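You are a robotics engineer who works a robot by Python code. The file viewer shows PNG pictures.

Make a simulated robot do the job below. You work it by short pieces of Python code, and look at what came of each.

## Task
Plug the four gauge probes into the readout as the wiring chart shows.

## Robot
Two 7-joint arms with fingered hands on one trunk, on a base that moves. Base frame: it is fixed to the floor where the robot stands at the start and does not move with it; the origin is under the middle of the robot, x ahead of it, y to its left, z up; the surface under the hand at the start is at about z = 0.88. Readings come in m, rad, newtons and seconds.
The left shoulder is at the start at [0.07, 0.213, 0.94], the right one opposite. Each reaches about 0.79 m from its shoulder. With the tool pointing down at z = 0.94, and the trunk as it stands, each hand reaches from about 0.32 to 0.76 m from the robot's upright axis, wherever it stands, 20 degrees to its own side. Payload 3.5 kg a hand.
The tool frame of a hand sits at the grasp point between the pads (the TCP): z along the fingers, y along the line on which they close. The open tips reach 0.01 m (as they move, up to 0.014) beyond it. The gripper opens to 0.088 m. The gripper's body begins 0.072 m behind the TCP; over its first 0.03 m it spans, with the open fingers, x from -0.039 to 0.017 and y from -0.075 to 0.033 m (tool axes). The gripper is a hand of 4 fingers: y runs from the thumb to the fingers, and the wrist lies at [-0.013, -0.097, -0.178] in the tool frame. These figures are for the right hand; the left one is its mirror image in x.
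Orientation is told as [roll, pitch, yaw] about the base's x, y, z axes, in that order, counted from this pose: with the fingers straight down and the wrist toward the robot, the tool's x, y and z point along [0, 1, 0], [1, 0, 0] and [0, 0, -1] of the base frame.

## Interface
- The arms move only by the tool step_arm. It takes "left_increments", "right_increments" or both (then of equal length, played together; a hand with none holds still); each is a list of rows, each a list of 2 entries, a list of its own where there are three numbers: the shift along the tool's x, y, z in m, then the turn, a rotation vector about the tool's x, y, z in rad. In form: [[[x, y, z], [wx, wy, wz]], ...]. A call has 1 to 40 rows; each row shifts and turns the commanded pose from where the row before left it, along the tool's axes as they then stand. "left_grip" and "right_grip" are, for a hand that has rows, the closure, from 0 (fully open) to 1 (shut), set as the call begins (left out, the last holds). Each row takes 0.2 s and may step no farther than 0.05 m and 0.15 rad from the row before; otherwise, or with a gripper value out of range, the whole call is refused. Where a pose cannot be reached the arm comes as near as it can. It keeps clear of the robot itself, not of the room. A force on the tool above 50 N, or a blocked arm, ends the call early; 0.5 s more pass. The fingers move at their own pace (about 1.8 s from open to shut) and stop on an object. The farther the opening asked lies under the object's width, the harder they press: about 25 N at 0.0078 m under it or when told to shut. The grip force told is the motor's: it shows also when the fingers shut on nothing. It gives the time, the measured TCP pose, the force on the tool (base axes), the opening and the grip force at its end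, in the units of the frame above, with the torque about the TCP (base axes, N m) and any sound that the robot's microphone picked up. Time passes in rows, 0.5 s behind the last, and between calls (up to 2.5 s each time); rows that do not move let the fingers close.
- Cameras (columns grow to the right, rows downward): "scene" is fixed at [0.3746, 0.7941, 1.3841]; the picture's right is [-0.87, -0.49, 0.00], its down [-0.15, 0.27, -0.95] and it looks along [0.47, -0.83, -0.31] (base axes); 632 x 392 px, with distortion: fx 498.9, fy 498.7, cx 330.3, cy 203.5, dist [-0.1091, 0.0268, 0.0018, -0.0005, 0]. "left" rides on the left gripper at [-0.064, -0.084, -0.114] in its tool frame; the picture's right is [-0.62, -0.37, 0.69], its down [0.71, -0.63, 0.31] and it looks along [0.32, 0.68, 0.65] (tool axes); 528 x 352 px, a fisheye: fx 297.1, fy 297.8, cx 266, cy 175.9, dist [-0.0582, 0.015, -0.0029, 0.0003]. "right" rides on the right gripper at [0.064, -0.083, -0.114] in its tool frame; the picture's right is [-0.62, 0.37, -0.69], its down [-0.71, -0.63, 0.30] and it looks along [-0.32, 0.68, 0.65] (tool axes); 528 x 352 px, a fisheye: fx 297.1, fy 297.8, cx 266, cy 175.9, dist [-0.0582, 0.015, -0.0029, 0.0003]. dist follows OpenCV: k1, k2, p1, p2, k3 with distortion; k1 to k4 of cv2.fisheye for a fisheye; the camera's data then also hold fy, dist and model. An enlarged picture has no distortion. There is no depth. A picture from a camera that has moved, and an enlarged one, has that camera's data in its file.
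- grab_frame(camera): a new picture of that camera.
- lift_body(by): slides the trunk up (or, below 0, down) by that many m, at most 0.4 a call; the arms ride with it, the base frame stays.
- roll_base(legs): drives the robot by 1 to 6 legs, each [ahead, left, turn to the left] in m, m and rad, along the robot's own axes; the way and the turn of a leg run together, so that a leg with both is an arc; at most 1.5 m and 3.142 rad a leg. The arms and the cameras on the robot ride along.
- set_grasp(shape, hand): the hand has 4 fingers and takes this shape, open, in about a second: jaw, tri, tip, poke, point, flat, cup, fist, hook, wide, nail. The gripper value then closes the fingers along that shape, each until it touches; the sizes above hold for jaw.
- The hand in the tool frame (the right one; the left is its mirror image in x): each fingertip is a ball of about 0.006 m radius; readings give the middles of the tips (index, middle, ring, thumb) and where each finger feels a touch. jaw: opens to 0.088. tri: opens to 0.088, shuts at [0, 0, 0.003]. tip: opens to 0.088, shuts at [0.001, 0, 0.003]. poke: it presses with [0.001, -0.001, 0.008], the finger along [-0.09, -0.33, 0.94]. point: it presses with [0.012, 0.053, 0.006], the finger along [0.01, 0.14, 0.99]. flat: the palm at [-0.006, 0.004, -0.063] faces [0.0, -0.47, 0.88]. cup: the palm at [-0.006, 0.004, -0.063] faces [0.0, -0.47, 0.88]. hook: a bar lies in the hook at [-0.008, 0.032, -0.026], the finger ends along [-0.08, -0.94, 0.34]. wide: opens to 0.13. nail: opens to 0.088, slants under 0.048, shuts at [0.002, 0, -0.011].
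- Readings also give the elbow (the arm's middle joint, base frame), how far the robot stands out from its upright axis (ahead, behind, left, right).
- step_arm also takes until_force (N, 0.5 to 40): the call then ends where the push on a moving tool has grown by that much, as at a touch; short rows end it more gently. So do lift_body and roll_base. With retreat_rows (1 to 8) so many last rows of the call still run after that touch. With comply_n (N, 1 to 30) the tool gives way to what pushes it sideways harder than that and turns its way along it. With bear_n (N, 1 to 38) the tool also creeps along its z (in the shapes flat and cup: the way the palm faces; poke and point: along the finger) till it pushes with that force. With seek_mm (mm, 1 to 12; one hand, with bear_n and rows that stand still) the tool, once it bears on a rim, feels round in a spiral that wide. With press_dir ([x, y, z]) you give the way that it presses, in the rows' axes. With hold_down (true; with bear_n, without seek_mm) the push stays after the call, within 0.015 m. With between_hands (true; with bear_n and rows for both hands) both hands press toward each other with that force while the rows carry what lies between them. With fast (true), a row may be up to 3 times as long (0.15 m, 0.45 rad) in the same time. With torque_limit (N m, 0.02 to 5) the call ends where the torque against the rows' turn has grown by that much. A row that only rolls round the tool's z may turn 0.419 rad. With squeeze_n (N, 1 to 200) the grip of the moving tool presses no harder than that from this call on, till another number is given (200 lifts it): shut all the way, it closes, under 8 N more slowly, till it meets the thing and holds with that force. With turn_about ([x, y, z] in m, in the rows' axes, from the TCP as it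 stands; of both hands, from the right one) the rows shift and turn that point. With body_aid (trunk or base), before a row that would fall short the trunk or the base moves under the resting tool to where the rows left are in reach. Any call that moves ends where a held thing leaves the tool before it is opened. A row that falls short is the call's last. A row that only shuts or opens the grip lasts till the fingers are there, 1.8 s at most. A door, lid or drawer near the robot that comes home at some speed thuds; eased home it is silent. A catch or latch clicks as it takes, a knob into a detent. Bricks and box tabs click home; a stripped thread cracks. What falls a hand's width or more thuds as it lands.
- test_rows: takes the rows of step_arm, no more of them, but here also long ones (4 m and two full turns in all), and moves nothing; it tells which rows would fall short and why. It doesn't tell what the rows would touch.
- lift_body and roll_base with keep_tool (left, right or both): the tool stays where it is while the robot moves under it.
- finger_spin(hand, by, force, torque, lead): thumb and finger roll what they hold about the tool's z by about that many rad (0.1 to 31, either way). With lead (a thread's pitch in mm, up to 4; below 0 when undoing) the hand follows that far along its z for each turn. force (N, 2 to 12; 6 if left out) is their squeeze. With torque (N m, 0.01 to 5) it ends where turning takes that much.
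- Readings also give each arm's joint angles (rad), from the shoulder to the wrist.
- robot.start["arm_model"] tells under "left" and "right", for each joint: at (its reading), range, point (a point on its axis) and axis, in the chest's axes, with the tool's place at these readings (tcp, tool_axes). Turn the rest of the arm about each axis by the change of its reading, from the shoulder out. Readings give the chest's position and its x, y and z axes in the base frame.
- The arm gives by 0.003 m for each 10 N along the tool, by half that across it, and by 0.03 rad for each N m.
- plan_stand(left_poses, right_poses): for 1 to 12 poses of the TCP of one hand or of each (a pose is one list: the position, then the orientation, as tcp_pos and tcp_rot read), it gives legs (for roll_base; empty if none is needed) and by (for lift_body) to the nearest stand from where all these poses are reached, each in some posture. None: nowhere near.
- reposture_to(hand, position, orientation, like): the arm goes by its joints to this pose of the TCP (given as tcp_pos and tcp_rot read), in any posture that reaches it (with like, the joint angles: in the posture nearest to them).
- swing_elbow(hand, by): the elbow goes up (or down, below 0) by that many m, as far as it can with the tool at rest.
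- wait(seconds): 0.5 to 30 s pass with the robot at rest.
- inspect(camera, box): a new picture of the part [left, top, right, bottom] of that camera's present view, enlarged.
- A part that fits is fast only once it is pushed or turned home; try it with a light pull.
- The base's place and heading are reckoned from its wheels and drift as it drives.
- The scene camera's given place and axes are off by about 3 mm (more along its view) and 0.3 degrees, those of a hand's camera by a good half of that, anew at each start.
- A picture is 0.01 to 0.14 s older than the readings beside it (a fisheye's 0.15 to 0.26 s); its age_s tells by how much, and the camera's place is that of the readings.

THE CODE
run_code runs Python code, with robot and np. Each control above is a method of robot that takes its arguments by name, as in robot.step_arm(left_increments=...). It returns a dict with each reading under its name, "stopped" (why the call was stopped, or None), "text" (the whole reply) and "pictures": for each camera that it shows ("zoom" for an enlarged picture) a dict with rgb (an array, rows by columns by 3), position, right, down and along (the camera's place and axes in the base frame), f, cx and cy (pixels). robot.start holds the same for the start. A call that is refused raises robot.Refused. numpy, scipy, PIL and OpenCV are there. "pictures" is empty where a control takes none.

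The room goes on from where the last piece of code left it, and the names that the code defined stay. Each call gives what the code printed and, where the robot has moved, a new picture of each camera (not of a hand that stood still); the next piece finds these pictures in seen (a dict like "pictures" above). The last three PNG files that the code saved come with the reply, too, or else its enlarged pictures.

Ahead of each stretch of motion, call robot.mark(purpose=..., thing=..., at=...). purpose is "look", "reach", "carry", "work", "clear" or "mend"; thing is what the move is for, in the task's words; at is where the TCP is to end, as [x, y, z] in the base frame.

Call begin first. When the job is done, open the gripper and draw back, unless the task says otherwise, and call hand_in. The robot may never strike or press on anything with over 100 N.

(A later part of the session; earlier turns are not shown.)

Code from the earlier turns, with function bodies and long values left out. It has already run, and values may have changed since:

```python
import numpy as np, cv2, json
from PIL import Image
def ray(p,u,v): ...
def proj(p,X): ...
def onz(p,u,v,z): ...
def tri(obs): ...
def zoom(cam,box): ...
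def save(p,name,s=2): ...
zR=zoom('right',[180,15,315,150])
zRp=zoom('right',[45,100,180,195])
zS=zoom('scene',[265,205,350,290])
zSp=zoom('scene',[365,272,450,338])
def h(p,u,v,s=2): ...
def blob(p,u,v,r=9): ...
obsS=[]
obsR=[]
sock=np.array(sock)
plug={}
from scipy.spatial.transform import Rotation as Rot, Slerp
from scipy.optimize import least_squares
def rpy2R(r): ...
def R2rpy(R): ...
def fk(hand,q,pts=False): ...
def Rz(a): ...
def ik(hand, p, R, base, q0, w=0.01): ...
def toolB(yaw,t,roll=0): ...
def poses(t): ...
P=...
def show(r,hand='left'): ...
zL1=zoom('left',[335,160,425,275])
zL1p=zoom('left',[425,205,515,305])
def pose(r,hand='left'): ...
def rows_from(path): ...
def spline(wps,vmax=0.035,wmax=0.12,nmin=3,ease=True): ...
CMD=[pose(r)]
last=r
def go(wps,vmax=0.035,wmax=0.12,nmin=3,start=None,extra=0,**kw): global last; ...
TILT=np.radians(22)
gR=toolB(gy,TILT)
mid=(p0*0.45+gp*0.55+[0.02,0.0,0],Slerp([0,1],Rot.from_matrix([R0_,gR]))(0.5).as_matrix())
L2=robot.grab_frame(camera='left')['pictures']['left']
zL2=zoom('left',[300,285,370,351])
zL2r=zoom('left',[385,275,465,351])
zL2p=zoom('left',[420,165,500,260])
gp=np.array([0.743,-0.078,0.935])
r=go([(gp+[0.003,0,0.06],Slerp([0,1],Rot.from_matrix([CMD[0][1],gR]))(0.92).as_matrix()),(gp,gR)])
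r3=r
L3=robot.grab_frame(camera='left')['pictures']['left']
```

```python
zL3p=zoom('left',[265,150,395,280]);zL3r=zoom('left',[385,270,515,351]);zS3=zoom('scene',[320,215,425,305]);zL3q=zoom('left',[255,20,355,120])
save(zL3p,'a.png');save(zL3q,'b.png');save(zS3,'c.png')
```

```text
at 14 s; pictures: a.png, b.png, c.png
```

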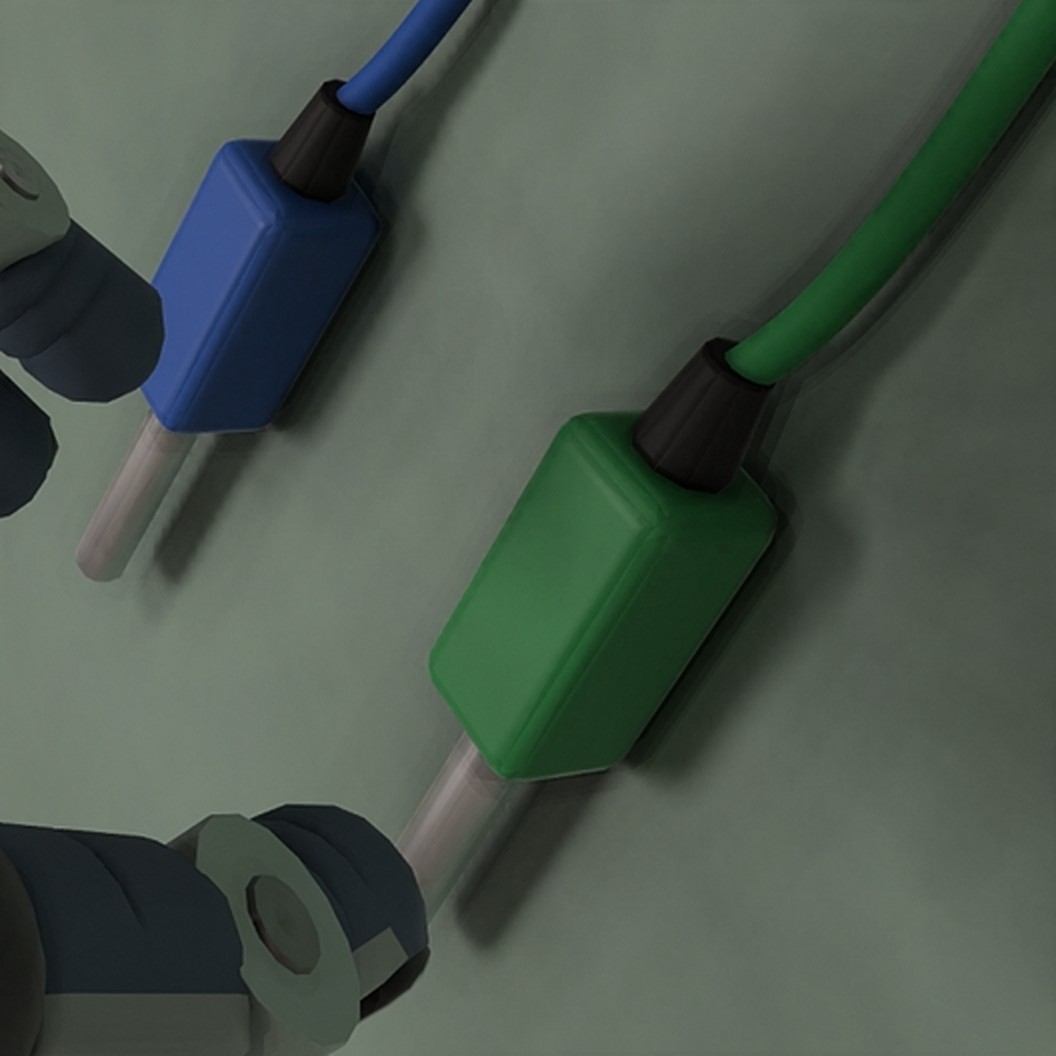

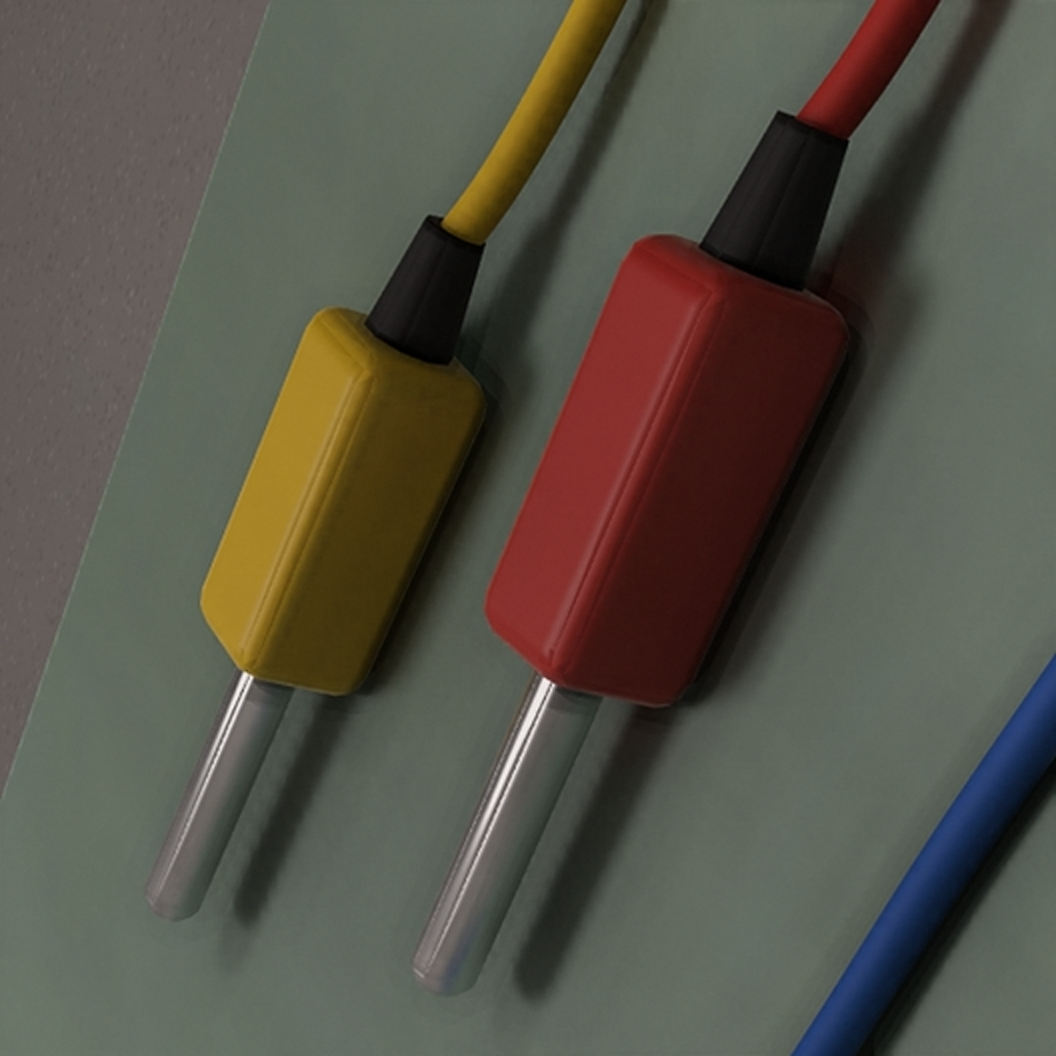

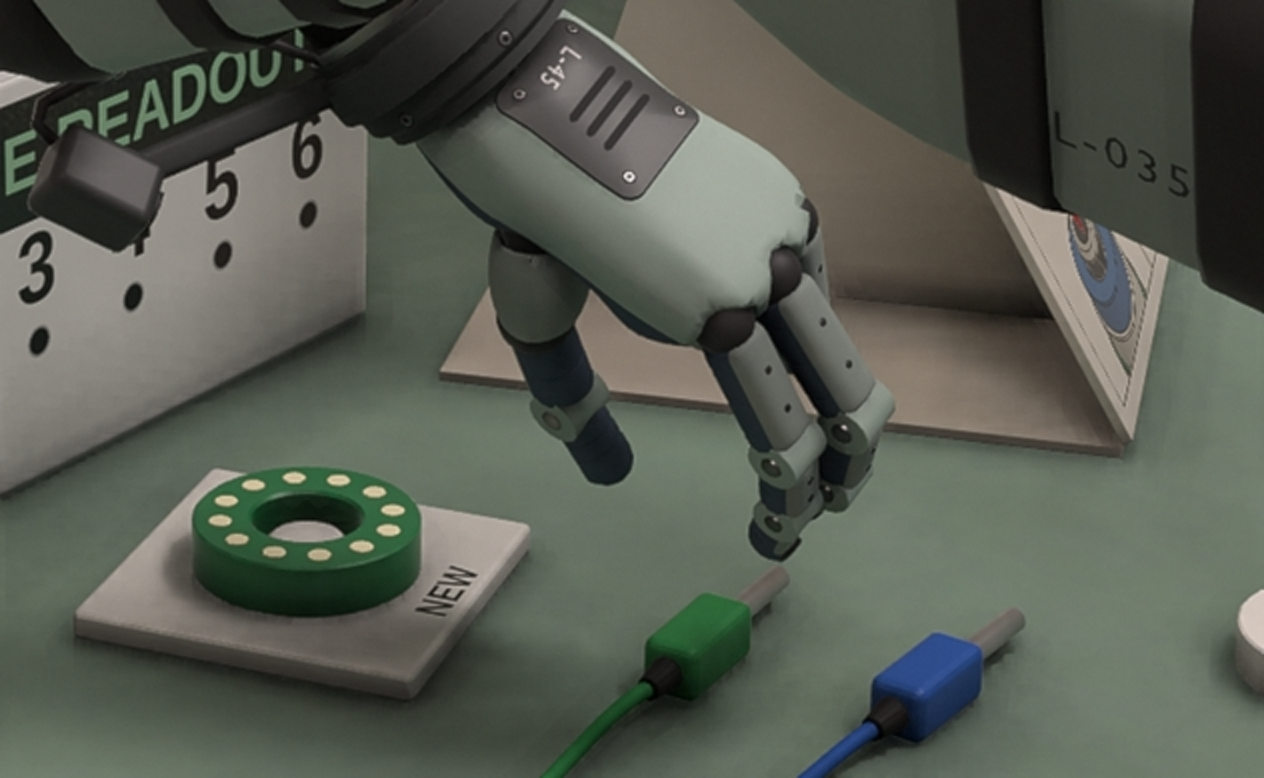

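```python
def leds(p):
    im=p['rgb'].astype(float);R_,G_,B_=im[...,0],im[...,1],im[...,2]
    m=((R_-B_>22)&(abs(R_-G_)<22)&(R_>95)&(G_-B_>15)).astype(np.uint8)
    n,l,st,c=cv2.connectedComponentsWithStats(m);out=[]
    for i in range(1,n):
        x,y,w,hh,a=st[i]
        if a<15 or a>3000 or x==0 or y==0 or x+w>=im.shape[1] or y+hh>=im.shape[0]: continue
        X=onz(p,*c[i],0.898)
        if np.linalg.norm(X[:2]-[0.8458,-0.0767])<0.04: 
            mm=cv2.dilate((l==i).astype(np.uint8),np.ones((3,3)))>0
            lo=np.median(R_[(cv2.dilate(mm.astype(np.uint8),np.ones((3,3)))>0)&~mm]);hi=np.median(R_[l==i])
            wt=np.clip((R_-lo)/(hi-lo),0,1)*mm;yy,xx=np.nonzero(mm)
            out.append(((wt[mm]*xx).sum()/wt.sum(),(wt[mm]*yy).sum()/wt.sum(),X))
    return out
OBS=[] # (cam, view, pic, name, u, v, sigma px)
def add(cam,view,o,name,sg): OBS.append((cam,view,o[0],name,o[1],o[2],sg))
for cam,view,p in [('S','S',zS),('S','S',zS3),('R0','R0',zR),('L','L1',zL1),('L','L2',zL2r),('L','L3',zL3r)]:
    L=leds(p);X=np.array([x[2][:2] for x in L])
    A=np.c_[2*X,np.ones(len(X))];s=np.linalg.lstsq(A,(X**2).sum(1),rcond=None)[0];c=s[:2]
    ang=np.degrees(np.arctan2(*(X-c).T[::-1]))
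    print(view,len(L),c,np.sqrt(s[2]+c@c),np.sort(np.round(ang%30,1)))
    for (u,v,_),a in zip(L,ang): add(cam,view,(p,u,v),'led%d'%(int(np.round((a-6)/30))%12),0.4)
for i in range(6):
    add('S','S',obsS[i],'s%d'%i,.3);add('R0','R0',obsR[i],'s%d'%i,.4)
for i,q in enumerate([(281,839),(318,708),(356,577),(392,449),(429,321),(465,196)]): add('L','L1',blob(*h(zL1,*q),r=8),'s%d'%i,.4)
for i,q in [(3,(771,878)),(4,(567,583)),(5,(394,334))]: add('L','L2',blob(*h(zL2,*q),r=24),'s%d'%i,.7)
for k,v in P.items():
    add('S','S',h(zSp,*v['boot'][0]),k+'boot',2);add('R0','R0',h(zRp,*v['boot'][1]),k+'boot',1.5)
    add('S','S',h(zSp,*v['tip'][0]),k+'tip',3);add('R0','R0',h(zRp,*v['tip'][1]),k+'tip',2)
for k,b,t in [('green',(183,394),(203,204)),('blue',(376,401),(415,198)),('red',(485,723),(520,492)),('yellow',(693,726),(757,490))]:
    add('L','L1',h(zL1p,*b),k+'boot',1.2);add('L','L1',h(zL1p,*t),k+'tip',1.5)
for k,b,t in [('green',(556,782),(83,556)),('blue',(643,416),(173,227))]:
    add('L','L2',h(zL2p,*b),k+'boot',1.2);add('L','L2',h(zL2p,*t),k+'tip',1.5)
add('L','L2',h(zL2p,947,236),'redtip',2)
add('L','L3',h(zL3p,741,363),'greenboot',1.5);add('L','L3',h(zL3p,350,97),'blueboot',1.5);add('L','L3',h(zL3p,95,576),'bluetip',3)
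add('L','L3',h(zL3q,813,125),'redboot',1.5);add('L','L3',h(zL3q,456,230),'yellowboot',1.5);add('L','L3',h(zL3q,436,994),'redtip',3);add('L','L3',h(zL3q,166,918),'yellowtip',3)
def corr(p,*ds):
    R=np.array([p['right'],p['down'],p['along']],float).T;U,_,Vt=np.linalg.svd(R);R=U@Vt;o=np.array(p['position'],float)
    for d in ds:
        o=o+R@d[:3];R=R@Rot.from_rotvec(d[3:]).as_matrix()
    q=dict(p);q.update(position=o,right=R[:,0],down=R[:,1],along=R[:,2]);return q
def bundle(verbose=True,sv=(0.0004,0.0015)):
    names=sorted({o[3] for o in OBS});cams=sorted({o[0] for o in OBS});views=sorted({o[1] for o in OBS if o[0]=='L'})
    X0=[]
    for n in names:
        X0.append(tri([(o[2],o[4],o[5]) for o in OBS if o[3]==n])[0])
    pri={'L':(0.0018,0.003),'S':(0.008,0.012),'R0':(0.008,0.012),'R':(0.003,0.005)}
    groups={}
    for o in OBS: groups.setdefault((o[0],o[1],id(o[2])),[]).append(o)
    nc,nv=len(cams),len(views)
    def unpack(x): return dict(zip(cams,x[:6*nc].reshape(-1,6))),dict(zip(views,x[6*nc:6*(nc+nv)].reshape(-1,6))),dict(zip(names,x[6*(nc+nv):].reshape(-1,3)))
    def f(x,rep=False):
        C,Vw,X=unpack(x);out=[]
        for (c,v,_),os_ in groups.items():
            p=corr(os_[0][2],C[c],*([Vw[v]] if v in Vw else []))
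            e=proj(p,[X[o[3]] for o in os_])-np.array([o[4:6] for o in os_])
            if rep: print(c,v,len(os_),'rms px',np.sqrt((e**2).mean()).round(2),'max',np.abs(e).max().round(2))
            out.append((e/np.array([o[6] for o in os_])[:,None]).ravel())
        for c in cams: out.append(C[c]/np.repeat(pri[c],3))
        for v in views: out.append(Vw[v]/np.repeat(sv,3))
        s=np.array([X['s%d'%i] for i in range(6)]);out.append((np.diff(s,2,axis=0)/0.00005).ravel());out.append(np.diff(s[:,2])/0.0001)
        return np.concatenate(out)
    s=least_squares(f,np.r_[np.zeros(6*(nc+nv)),np.ravel(X0)],x_scale=0.001,loss='soft_l1',f_scale=2)
    C,Vw,X=unpack(s.x)
    if verbose:
        f(s.x,True)
        for k,v in {**C,**Vw}.items(): print(k,v*1000)
        sd=unpack(np.sqrt(np.diag(np.linalg.inv(s.jac.T@s.jac))))
        print('sd L',sd[0]['L']*1000)
        for n in names:
            if not n.startswith('led'): print(n,X[n],sd[2][n]*1000)
    return C,Vw,X
C,Vw,X=bundle()
for k in plug:
    d=X[k+'tip']-X[k+'boot'];print(k,np.linalg.norm(d),np.degrees(np.arctan2(d[1],d[0])))
```

```text
S 12 [ 0.8537 -0.0778] 0.022384944037405118 [7.  7.  7.  7.  7.1 7.2 7.2 7.2 7.2 7.2 7.2 7.4]
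S 12 [ 0.8537 -0.0778] 0.022376210781765226 [6.8 7.  7.  7.  7.  7.  7.1 7.1 7.3 7.4 7.4 7.5]
R0 12 [ 0.8413 -0.0748] 0.022096179422014597 [6.4 6.7 6.7 6.7 6.7 6.8 6.8 6.8 6.9 7.  7.  7.1]
L1 12 [ 0.845  -0.0702] 0.022030017605221715 [7.  7.  7.  7.1 7.1 7.1 7.1 7.1 7.1 7.2 7.2 7.4]
L2 12 [ 0.8452 -0.0707] 0.022165764584484944 [7.1 7.1 7.1 7.1 7.1 7.1 7.1 7.1 7.1 7.1 7.2 7.2]
L3 10 [ 0.8465 -0.0732] 0.022559905467075276 [7.1 7.1 7.1 7.1 7.2 7.2 7.2 7.2 7.2 7.3]
Traceback (most recent call last):
  File "code16", line 28, in <module>
    for k,v in P.items():
               ^^^^^^^
AttributeError: 'numpy.ndarray' object has no attribute 'items'. Did you mean: 'item'?
at 14 s; pictures: none, as the robot has not moved
```

```python
PP={'green':dict(tip=[(428,113),(981,624),(376,389)],boot=[(243,268),(822,441),(174,573)]),
'blue':dict(tip=[(745,169),(874,765),(603,386)],boot=[(545,321),(711,563),(350,588)]),
'red':dict(tip=[(693,429),(538,568),(396,680)],boot=[(477,613),(326,332),(169,857)]),
'yellow':dict(tip=[(1012,471),(405,727),(628,688)],boot=[(773,648),(201,466),(341,870)])}
for k,v in PP.items():
    add('S','S',h(zSp,*v['boot'][0]),k+'boot',2);add('R0','R0',h(zRp,*v['boot'][1]),k+'boot',1.5)
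    add('S','S',h(zSp,*v['tip'][0]),k+'tip',3);add('R0','R0',h(zRp,*v['tip'][1]),k+'tip',2)
for k,b,t in [('green',(183,394),(203,204)),('blue',(376,401),(415,198)),('red',(485,723),(520,492)),('yellow',(693,726),(757,490))]:
    add('L','L1',h(zL1p,*b),k+'boot',1.2);add('L','L1',h(zL1p,*t),k+'tip',1.5)
for k,b,t in [('green',(556,782),(83,556)),('blue',(643,416),(173,227))]:
    add('L','L2',h(zL2p,*b),k+'boot',1.2);add('L','L2',h(zL2p,*t),k+'tip',1.5)
add('L','L2',h(zL2p,947,236),'redtip',2)
add('L','L3',h(zL3p,741,363),'greenboot',1.5);add('L','L3',h(zL3p,350,97),'blueboot',1.5);add('L','L3',h(zL3p,95,576),'bluetip',3)
add('L','L3',h(zL3q,813,125),'redboot',1.5);add('L','L3',h(zL3q,456,230),'yellowboot',1.5);add('L','L3',h(zL3q,436,994),'redtip',3);add('L','L3',h(zL3q,166,918),'yellowtip',3)
def corr(p,*ds):
    R=np.array([p['right'],p['down'],p['along']],float).T;U,_,Vt=np.linalg.svd(R);R=U@Vt;o=np.array(p['position'],float)
    for d in ds:
        o=o+R@d[:3];R=R@Rot.from_rotvec(d[3:]).as_matrix()
    q=dict(p);q.update(position=o,right=R[:,0],down=R[:,1],along=R[:,2]);return q
def bundle(verbose=True,sv=(0.0004,0.0015)):
    names=sorted({o[3] for o in OBS});cams=sorted({o[0] for o in OBS});views=sorted({o[1] for o in OBS if o[0]=='L'})
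    X0=[]
    for n in names:
        X0.append(tri([(o[2],o[4],o[5]) for o in OBS if o[3]==n])[0])
    pri={'L':(0.0018,0.003),'S':(0.008,0.012),'R0':(0.008,0.012),'R':(0.003,0.005)}
    groups={}
    for o in OBS: groups.setdefault((o[0],o[1],id(o[2])),[]).append(o)
    nc,nv=len(cams),len(views)
    def unpack(x): return dict(zip(cams,x[:6*nc].reshape(-1,6))),dict(zip(views,x[6*nc:6*(nc+nv)].reshape(-1,6))),dict(zip(names,x[6*(nc+nv):].reshape(-1,3)))
    def f(x,rep=False):
        C,Vw,X=unpack(x);out=[]
        for (c,v,_),os_ in groups.items():
            p=corr(os_[0][2],C[c],*([Vw[v]] if v in Vw else []))
            e=proj(p,[X[o[3]] for o in os_])-np.array([o[4:6] for o in os_])
            if rep: print(c,v,len(os_),'rms px',np.sqrt((e**2).mean()).round(2),'max',np.abs(e).max().round(2))
            out.append((e/np.array([o[6] for o in os_])[:,None]).ravel())
        for c in cams: out.append(C[c]/np.repeat(pri[c],3))
        for v in views: out.append(Vw[v]/np.repeat(sv,3))
        s=np.array([X['s%d'%i] for i in range(6)]);out.append((np.diff(s,2,axis=0)/0.00005).ravel());out.append(np.diff(s[:,2])/0.0001)
        return np.concatenate(out)
    x0=np.r_[np.zeros(6*(nc+nv)),np.ravel(X0)]
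    s=least_squares(f,x0,x_scale=0.001,max_nfev=15)
    s=least_squares(f,s.x,x_scale=0.001,loss='soft_l1',f_scale=2,max_nfev=15)
    C,Vw,X=unpack(s.x)
    if verbose:
        f(s.x,True)
        for k,v in {**C,**Vw}.items(): print(k,v*1000)
        sd=unpack(np.sqrt(np.diag(np.linalg.inv(s.jac.T@s.jac))))
        print('sd L',sd[0]['L']*1000)
        for n in names:
            if not n.startswith('led'): print(n,X[n],sd[2][n]*1000)
    return C,Vw,X
C,Vw,X=bundle()
for k in plug:
    d=X[k+'tip']-X[k+'boot'];print(k,np.linalg.norm(d),np.degrees(np.arctan2(d[1],d[0])))
```

```text
S S 18 rms px 0.05 max 0.18
S S 12 rms px 0.1 max 0.27
R0 R0 18 rms px 0.06 max 0.14
L L1 18 rms px 0.1 max 0.22
L L2 12 rms px 0.05 max 0.1
L L3 10 rms px 0.05 max 0.14
L L2 3 rms px 0.24 max 0.52
S S 8 rms px 1.1 max 2.12
R0 R0 8 rms px 1.28 max 2.47
L L1 8 rms px 0.41 max 0.82
L L2 5 rms px 0.63 max 1.11
L L3 3 rms px 0.68 max 1.27
L L3 4 rms px 0.46 max 0.93
L [-0.6244 -0.0411  0.3436  1.3321 -1.3448  0.1579]
R0 [ 1.8748 -4.3292  3.2301  6.2409 -1.3352 -4.0207]
S [4.2678 2.8158 8.8275 0.1301 0.202  0.9719]
L1 [ 0.0286 -0.0806 -0.2731 -0.0805  0.5714 -0.9186]
L2 [ 0.0228  0.3862  0.3407 -0.8537 -0.3042  1.0059]
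L3 [-0.0823 -0.2864 -0.0381  1.3442 -0.5982 -0.0358]
sd L [1.4338 0.7833 1.2283 2.327  1.6293 2.2233]
blueboot [ 0.6893 -0.0629  0.8866] [0.6456 0.7663 1.8643]
bluetip [ 0.6793 -0.1343  0.8866] [0.707  0.9353 1.9757]
greenboot [ 0.7435 -0.0549  0.8868] [0.6429 0.7461 1.8597]
greentip [ 0.7389 -0.1263  0.8874] [0.7673 1.039  2.2061]
redboot [0.6636 0.0307 0.8866] [0.7265 0.7835 1.8502]
redtip [ 0.6547 -0.0408  0.8864] [0.7013 0.8152 1.918 ]
s0 [ 0.9498 -0.0167  0.9215] [0.7789 0.9295 1.8828]
s1 [ 0.9434 -0.054   0.9215] [0.757  0.9151 1.8801]
s2 [ 0.9369 -0.0914  0.9215] [0.7534 0.9089 1.8785]
s3 [ 0.9305 -0.1288  0.9215] [0.7666 0.9103 1.8777]
s4 [ 0.9241 -0.1662  0.9215] [0.7954 0.9199 1.8778]
s5 [ 0.9176 -0.2036  0.9215] [0.8394 0.9383 1.8792]
yellowboot [0.6192 0.0169 0.8865] [0.7081 0.8288 1.8634]
yellowtip [ 0.6037 -0.0533  0.8867] [0.7296 0.9255 1.9468]
green 0.07159044439689173 -93.6248877834975
blue 0.07210999279035504 -97.98714750912185
red 0.07205723427420599 -97.06075955234209
yellow 0.07189181881831729 -102.43517030611153
at 14 s; pictures: none, as the robot has not moved
```

```python
def cl(p,view=None): return corr(p,C['L'],*([Vw[view]] if view else []))
def cs(p): return corr(p,C['S'])
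def cmask(p,col):
    hsv=cv2.cvtColor(np.ascontiguousarray(p['rgb']),cv2.COLOR_RGB2HSV).astype(int);H,S_,V=hsv[...,0],hsv[...,1],hsv[...,2]
    if col=='green': m=(H>52)&(H<85)&(S_>95)&(V>22)
    if col=='blue': m=(H>100)&(H<125)&(S_>125)&(V>25)
    if col=='red': m=((H<8)|(H>170))&(S_>120)&(V>28)
    if col=='yellow': m=(H>15)&(H<32)&(S_>150)&(V>35)
    return m
sph=np.array([[np.cos(a)*np.cos(b),np.sin(a)*np.cos(b),np.sin(b)] for a in np.arange(0,6.28,.3927) for b in np.arange(-1.5708,1.6,.3927)])
DIM=dict(boot=0.012,L=0.032,W=0.014,H=0.014,r=0.002,pin=0.028,pr=0.003)
def bodypts(D):
    r=D['r'];c=np.array([[x,y,z] for x in (D['boot']+r,D['boot']+D['L']-r) for y in (-D['W']/2+r,D['W']/2-r) for z in (-D['H']/2+r,D['H']/2-r)])
    return (c[:,None]+sph[None]*r).reshape(-1,3)
circ=np.array([[0,np.cos(a),np.sin(a)] for a in np.arange(0,6.28,.26)])
def parts(D):
    e=D['boot']+D['L'];ex=np.array([1.,0,0])
    return [bodypts(D),np.r_[circ*D['pr']+ex*e,circ*D['pr']+ex*(e+D['pin']-.0012),circ*D['pr']*.5+ex*(e+D['pin'])],np.r_[circ*0.003,circ*0.0048+ex*D['boot']]]
def hull(p,pts): return cv2.convexHull(proj(p,pts).astype(np.float32))[:,0]
def overlay(p,o,R,D=None,s=2,extra=()):
    im=cv2.resize(np.ascontiguousarray(p['rgb']),None,fx=s,fy=s,interpolation=cv2.INTER_CUBIC)
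    im=np.clip(255*(im/255.)**0.7,0,255).astype(np.uint8)
    for pt in parts(D or DIM):
        hh=(hull(p,pt@R.T+o)+.5)*s-.5
        cv2.polylines(im,[np.round(hh*16).astype(np.int32)],True,(255,0,255),1,cv2.LINE_AA,4)
    for e in extra:
        hh=(hull(p,e)+.5)*s-.5;cv2.polylines(im,[np.round(hh*16).astype(np.int32)],True,(0,255,255),1,cv2.LINE_AA,4)
    return im
def pframe(k):
    d=X[k+'tip']-X[k+'boot'];return X[k+'boot'].copy(),Rz(np.arctan2(d[1],d[0]))
Image.fromarray(overlay(cl(zL3p,'L3'),*pframe('green'))).save('a.png')
Image.fromarray(overlay(cl(zL3q,'L3'),*pframe('red'))).save('b.png')
Image.fromarray(overlay(cl(zL2p,'L2'),*pframe('green'))).save('c.png')
```

```text
at 14 s; pictures: a.png, b.png, c.png
```

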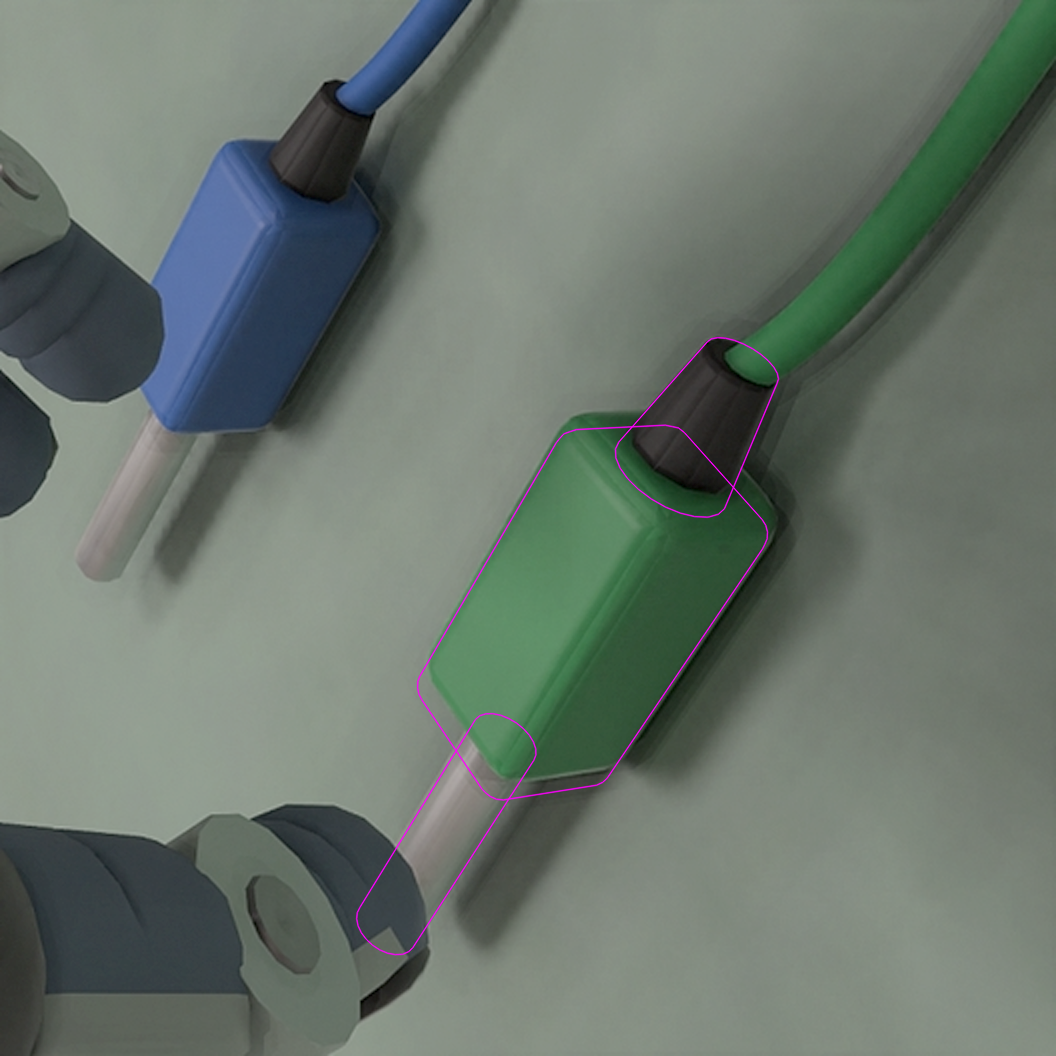

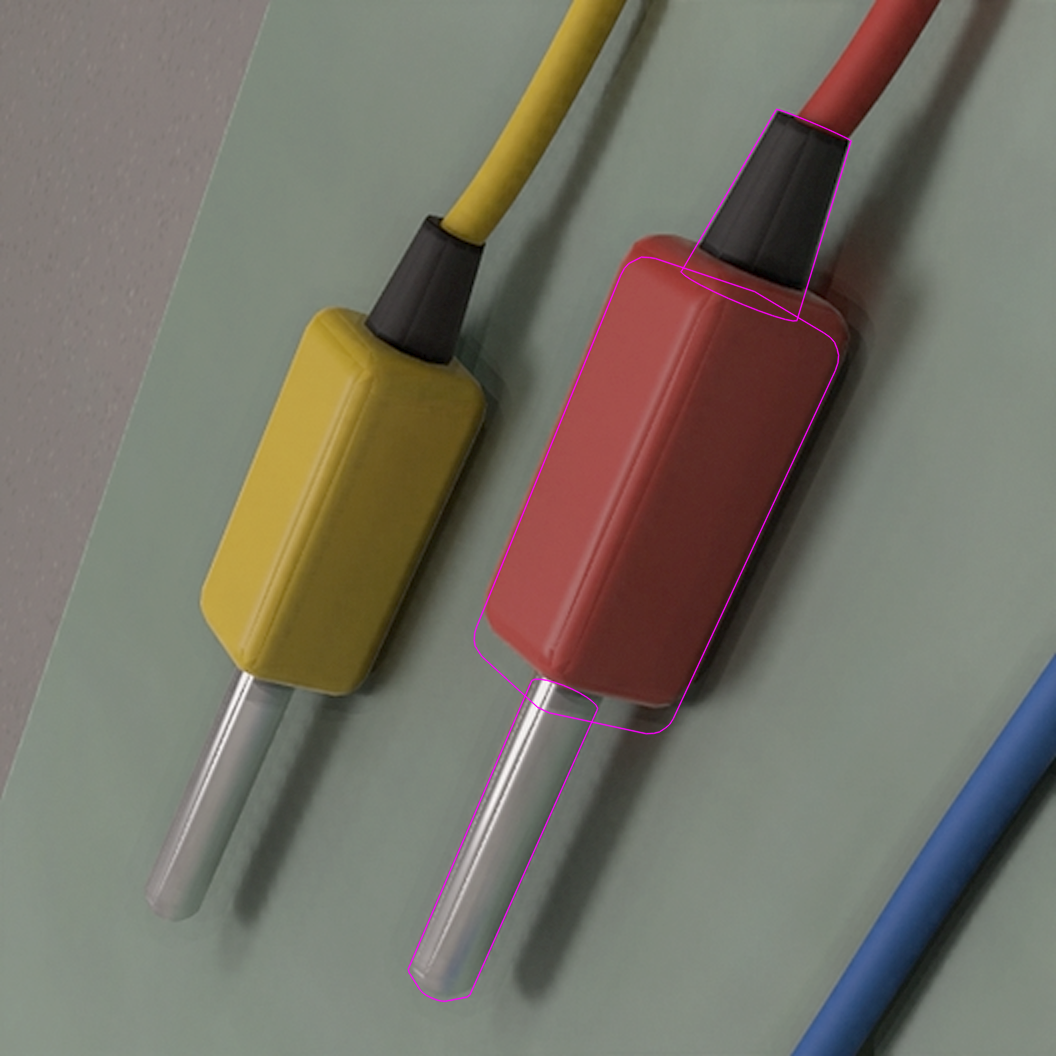

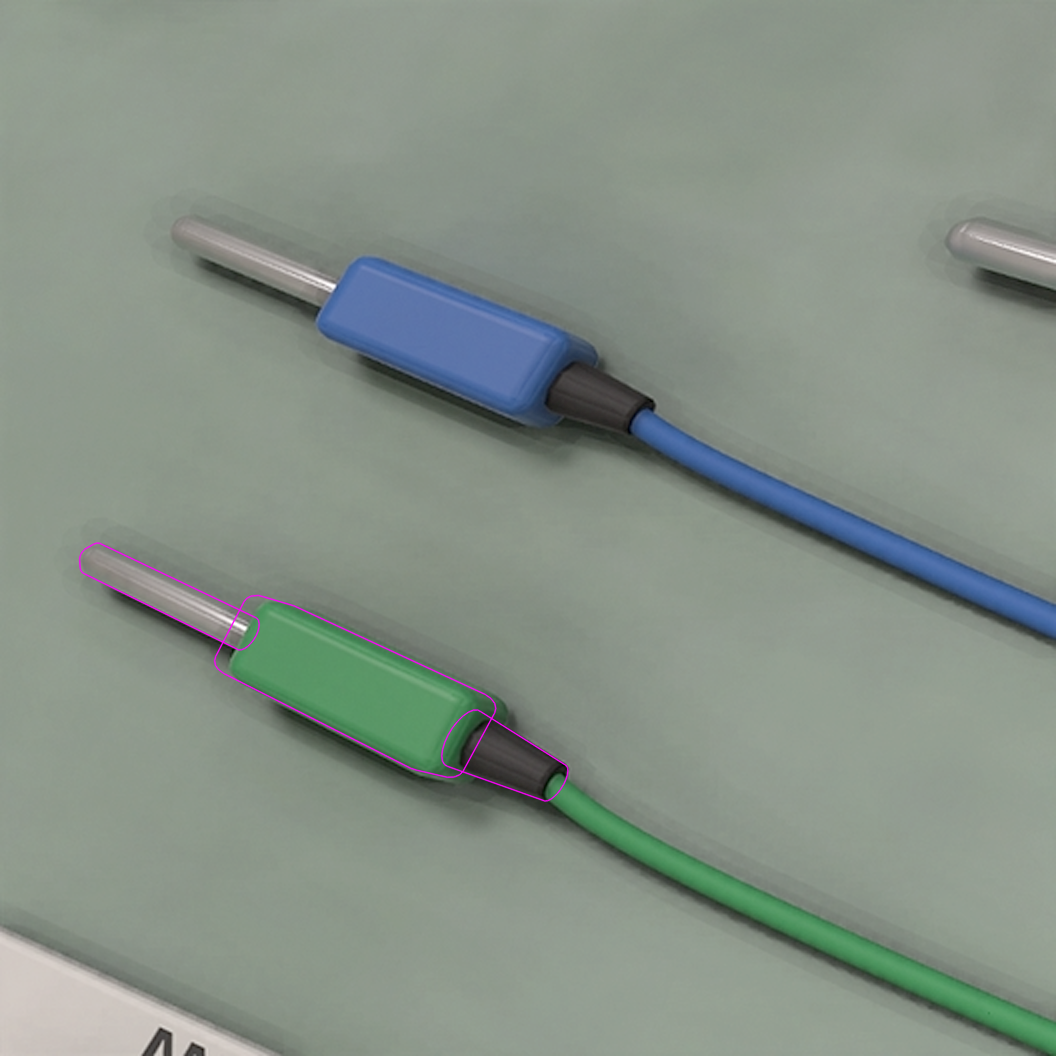

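```python
DIM['boot']=0.010;DIM['pin']=0.030
def tipsW(r):
    p,R=pose(r);return np.array(r['left_fingertips'])@R.T+p
ex=[t+sph*0.006 for t in tipsW(r3)]
zL3h=zoom('left',[190,140,340,310])
Image.fromarray(overlay(cl(zL3h),*pframe('green'),extra=ex)).save('a.png')
zS3h=zoom('scene',[350,235,420,305])
Image.fromarray(overlay(cs(zS3h),*pframe('green'),extra=ex)).save('b.png')
```

```text
at 14 s; pictures: a.png, b.png
```

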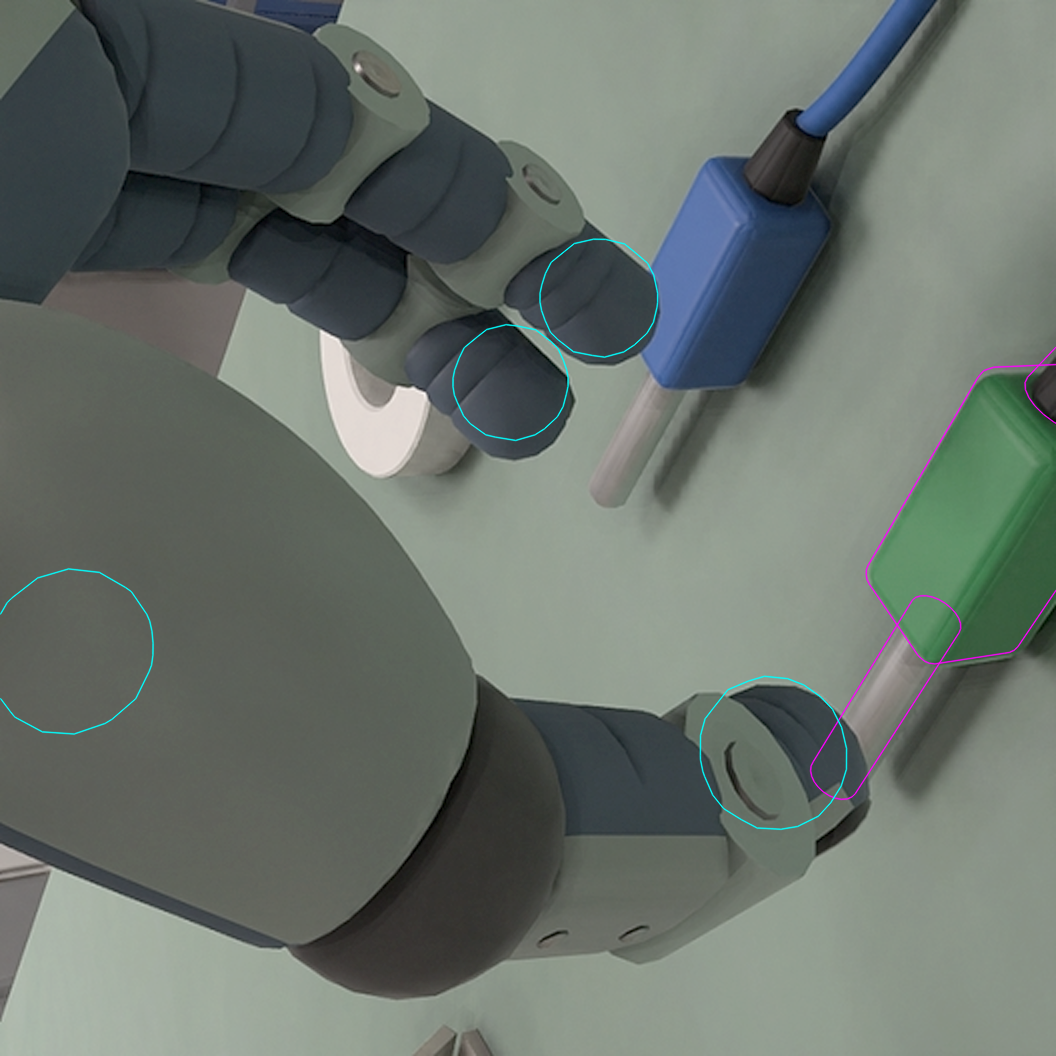

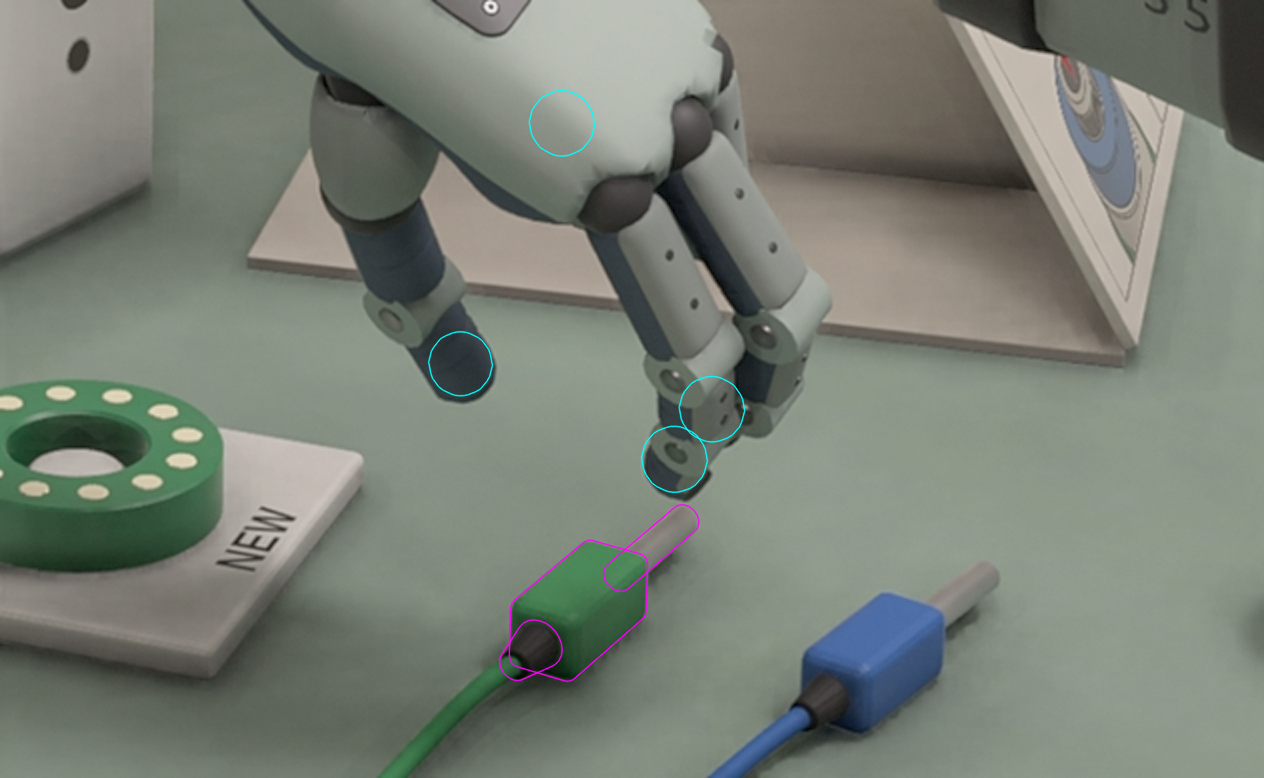

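```python
def grasp_pose(k,z=0.8925,along=0.0205):
    o,R=pframe(k);a=R[:,0];p=o+a*along;p[2]=z
    return p,toolB(np.arctan2(a[1],a[0]),TILT)
CMD[0]=pose(last)
p,R=grasp_pose('green');print(p)
robot.mark(purpose='reach',thing='plug of probe D (green)',at=[float(x) for x in p])
def down_to(p,R,**kw):
    global last
    path,rw=spline([CMD[0],(p+[0,0,.005],R)],vmax=0.005,wmax=0.02,ease=False)
    path2,rw2=spline([(p+[0,0,.005],R),(p,R)],vmax=0.00126,ease=False)
    r=robot.step_arm(left_increments=rw+rw2,until_force=2.5,**kw);last=r;show(r)
    CMD[0]=pose(r) if r['stopped'] else (p,R)
    pp,RR=pose(r);print('  off',(pp-p)*1000,Rot.from_matrix(RR@R.T).as_rotvec());return r
r=down_to(p,R);print(r['text'])
zz=zoom('left',[200,140,340,300]);Image.fromarray(overlay(cl(zz),*pframe('green'),extra=[t+sph*0.006 for t in tipsW(r)])).save('a.png')
zs=zoom('scene',[350,250,420,310]);Image.fromarray(overlay(cs(zs),*pframe('green'),extra=[t+sph*0.006 for t in tipsW(r)])).save('b.png')
o,Rp=pframe('green');print((tipsW(r)-o)@Rp*1000)
```

```text
[ 0.7422 -0.0753  0.8925]
t 16.3 stopped None pos [0.7451, -0.0762, 0.8928] rot [0.379, -0.001, 3.077] F [0.1, -0.1, 0.2] M [0.0, -0.02, 0.0] w 0.0369 gf 0.1
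  tips [[-0.0072, 0.0239, 0.0035], [0.0063, 0.0248, 0.0031], [0.0213, -0.0058, -0.0462], [-0.0003, -0.0251, 0.0021]] q [1.841, 0.511, 0.129, 0.89, -1.211, -1.332, -1.836] elbow [0.6654, 0.1301, 1.1693]
  off [ 2.9291 -0.8724  0.3   ] [ 0.005   0.0007 -0.0013]
t: 16.3
left_tcp_pos: [0.7451, -0.0762, 0.8928]
left_tcp_rot: [0.379, -0.001, 3.077]
left_force: [0.1, -0.1, 0.2]
left_moment: [0.0, -0.02, 0.0]
left_grip_width: 0.0369
left_grip_force: 0.1
left_shape: tri
left_fingertips: [[-0.0072, 0.0239, 0.0035], [0.0063, 0.0248, 0.0031], [0.0213, -0.0058, -0.0462], [-0.0003, -0.0251, 0.0021]]
left_touch: [[-0.0114, 0.025, 0.0097], -, -, -]
left_joint angles: [1.841, 0.511, 0.129, 0.89, -1.211, -1.332, -1.836]
left_elbow: [0.6654, 0.1301, 1.1693]
right_tcp_pos: [0.463, -0.3937, 1.3739]
right_tcp_rot: [-0.003, 0.001, -0.754]
right_force: [-0.8, 1.1, 0.2]
right_moment: [-0.02, -0.02, 0.03]
right_grip_width: 0.0874
right_grip_force: 0.0
right_shape: jaw
right_fingertips: [[0.005, 0.0495, 0.0025], [-0.009, 0.0497, 0.0025], [-0.0224, 0.0493, -0.0005], [-0.0001, -0.0502, 0.0008]]
right_joint angles: [2.712, -0.12, 0.15, 0.564, 0.815, -1.466, -0.635]
right_elbow: [0.2251, -0.1817, 1.3823]
left joints allow a turn about the tool's z of: [1.222, -6.283]
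trunk travel left (down, up): [-0.693, 0.147]
robot x, y, heading: [0.1835, 0.0929, -0.756]
stands out: [0.624, 0.265, 0.478, 0.271]
chest position: [0.1861, 0.0921, 1.1265]
chest axes: [[0.7291, -0.6844, -0.0034], [0.6844, 0.7291, -0.001], [0.0032, -0.0016, 1.0]]
[[ 15.7597 -20.9203   0.1576]
 [ 28.1525 -21.8314   5.525 ]
 [ 23.8881   8.8256  56.8457]
 [ 21.717   28.0757   3.9622]]
at 16 s; pictures: scene, left, a.png, b.png
```

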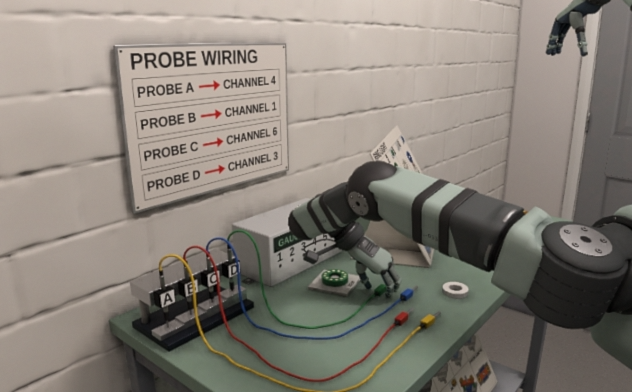

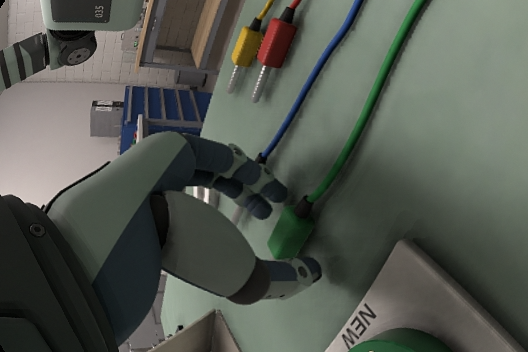

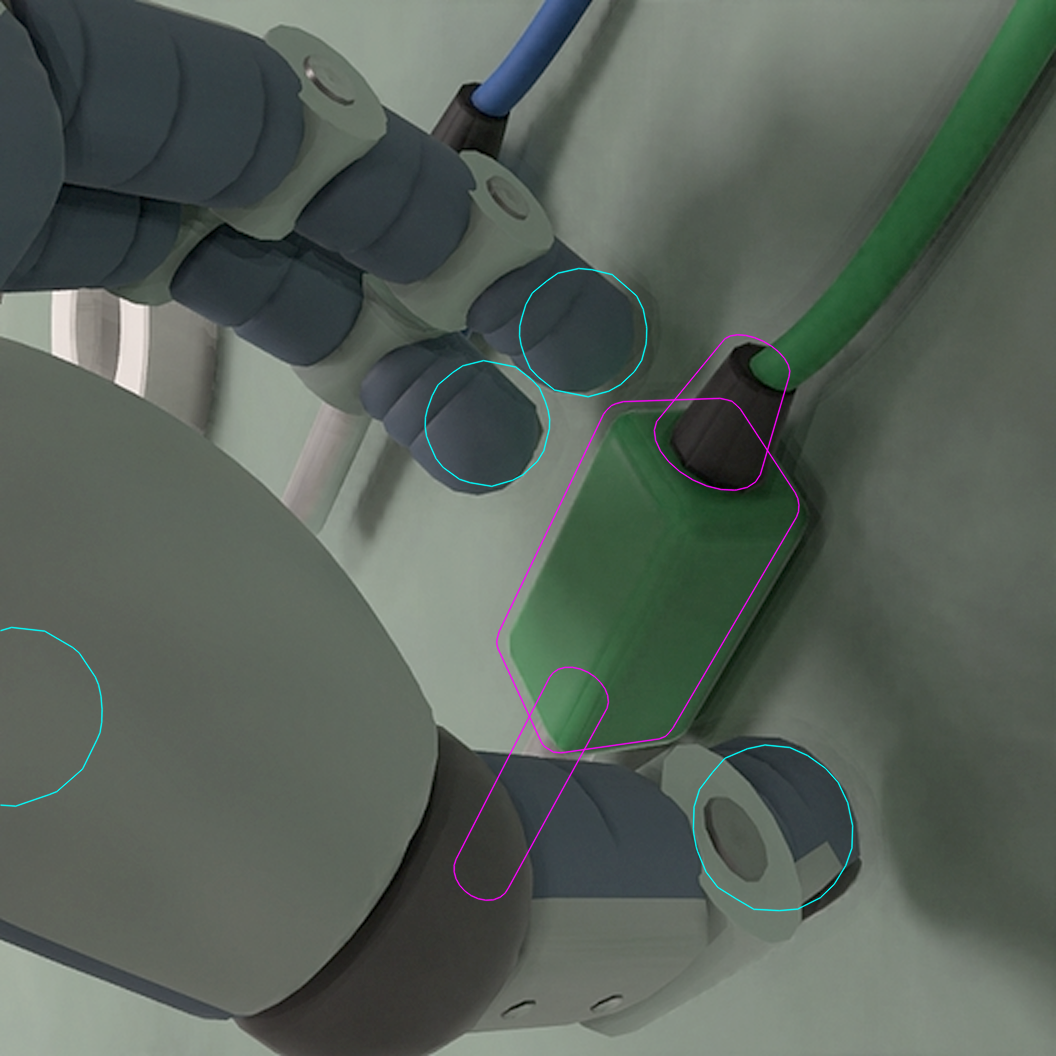

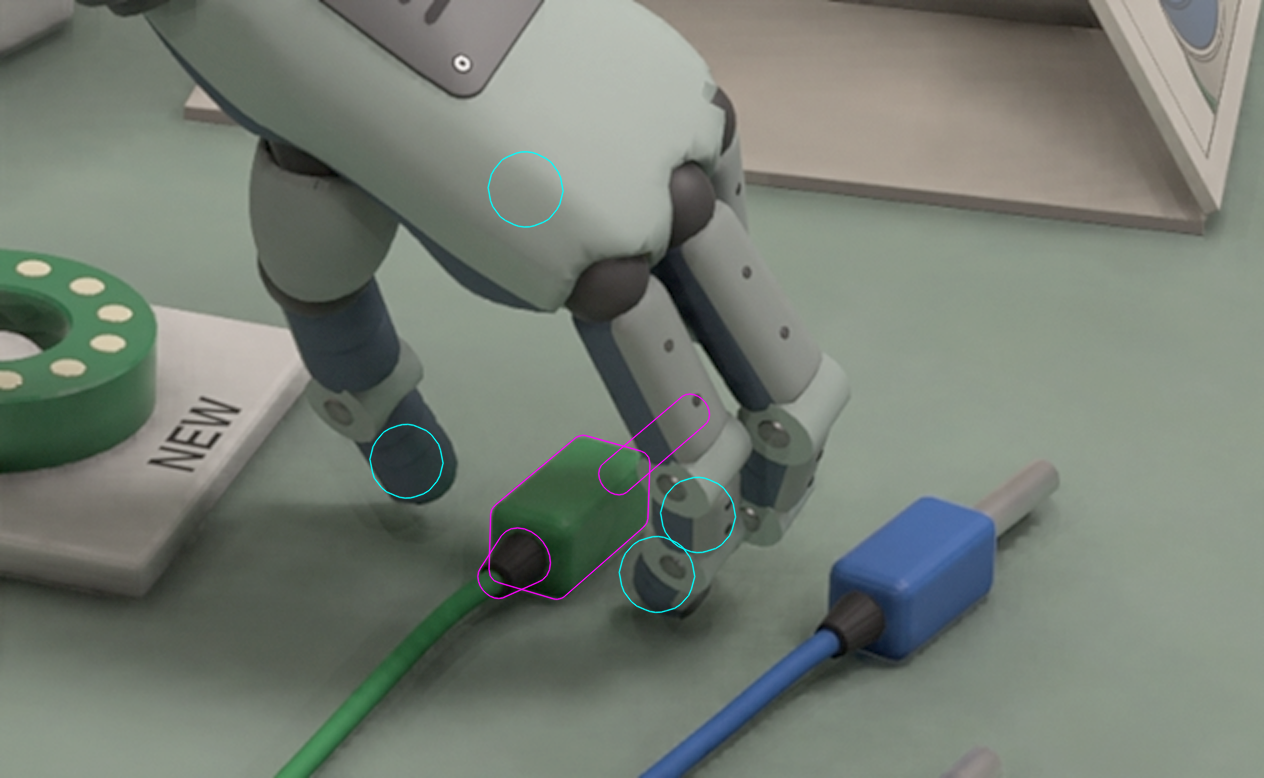

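```python
Z=[[0,0,0],[0,0,0]]
p,R=pose(last)
d=R.T@np.array([-0.0025,0.0008,0.0003])
r=robot.step_arm(left_increments=[[[float(x) for x in d],[0,0,0]]]+[Z]*3,left_grip=1.0);last=r;show(r);print([l for l in r['text'].split('\n') if 'touch' in l or 'sound' in l])
zz=zoom('left',[200,140,340,300]);Image.fromarray(overlay(cl(zz),*pframe('green'),extra=[t+sph*0.006 for t in tipsW(r)])).save('a.png')
zs=zoom('scene',[350,250,420,310]);Image.fromarray(overlay(cs(zs),*pframe('green'),extra=[t+sph*0.006 for t in tipsW(r)])).save('b.png')
o,Rp=pframe('green');print((tipsW(r)-o)@Rp*1000)
```

```text
t 17.6 stopped None pos [0.7419, -0.0762, 0.8936] rot [0.379, -0.003, 3.077] F [-0.9, -1.0, 3.5] M [0.02, 0.1, 0.01] w 0.0104 gf 0.2
  tips [[-0.0068, 0.0112, 0.0039], [0.0067, 0.0101, 0.0045], [0.0213, -0.0058, -0.0462], [-0.0003, -0.0135, 0.0027]] q [1.85, 0.506, 0.108, 0.904, -1.225, -1.316, -1.831] elbow [0.6631, 0.1242, 1.1739]
['left_touch: [[-0.0109, 0.0112, 0.01], [0.0071, 0.0057, 0.0041], -, [0.0, -0.0089, 0.0028]]']
[[ 16.4985 -11.4271   0.7437]
 [ 29.2639 -10.3307   5.1779]
 [ 24.0905   5.7336  57.6339]
 [ 22.126   13.2759   4.1894]]
at 18 s; pictures: scene, left, a.png, b.png
```

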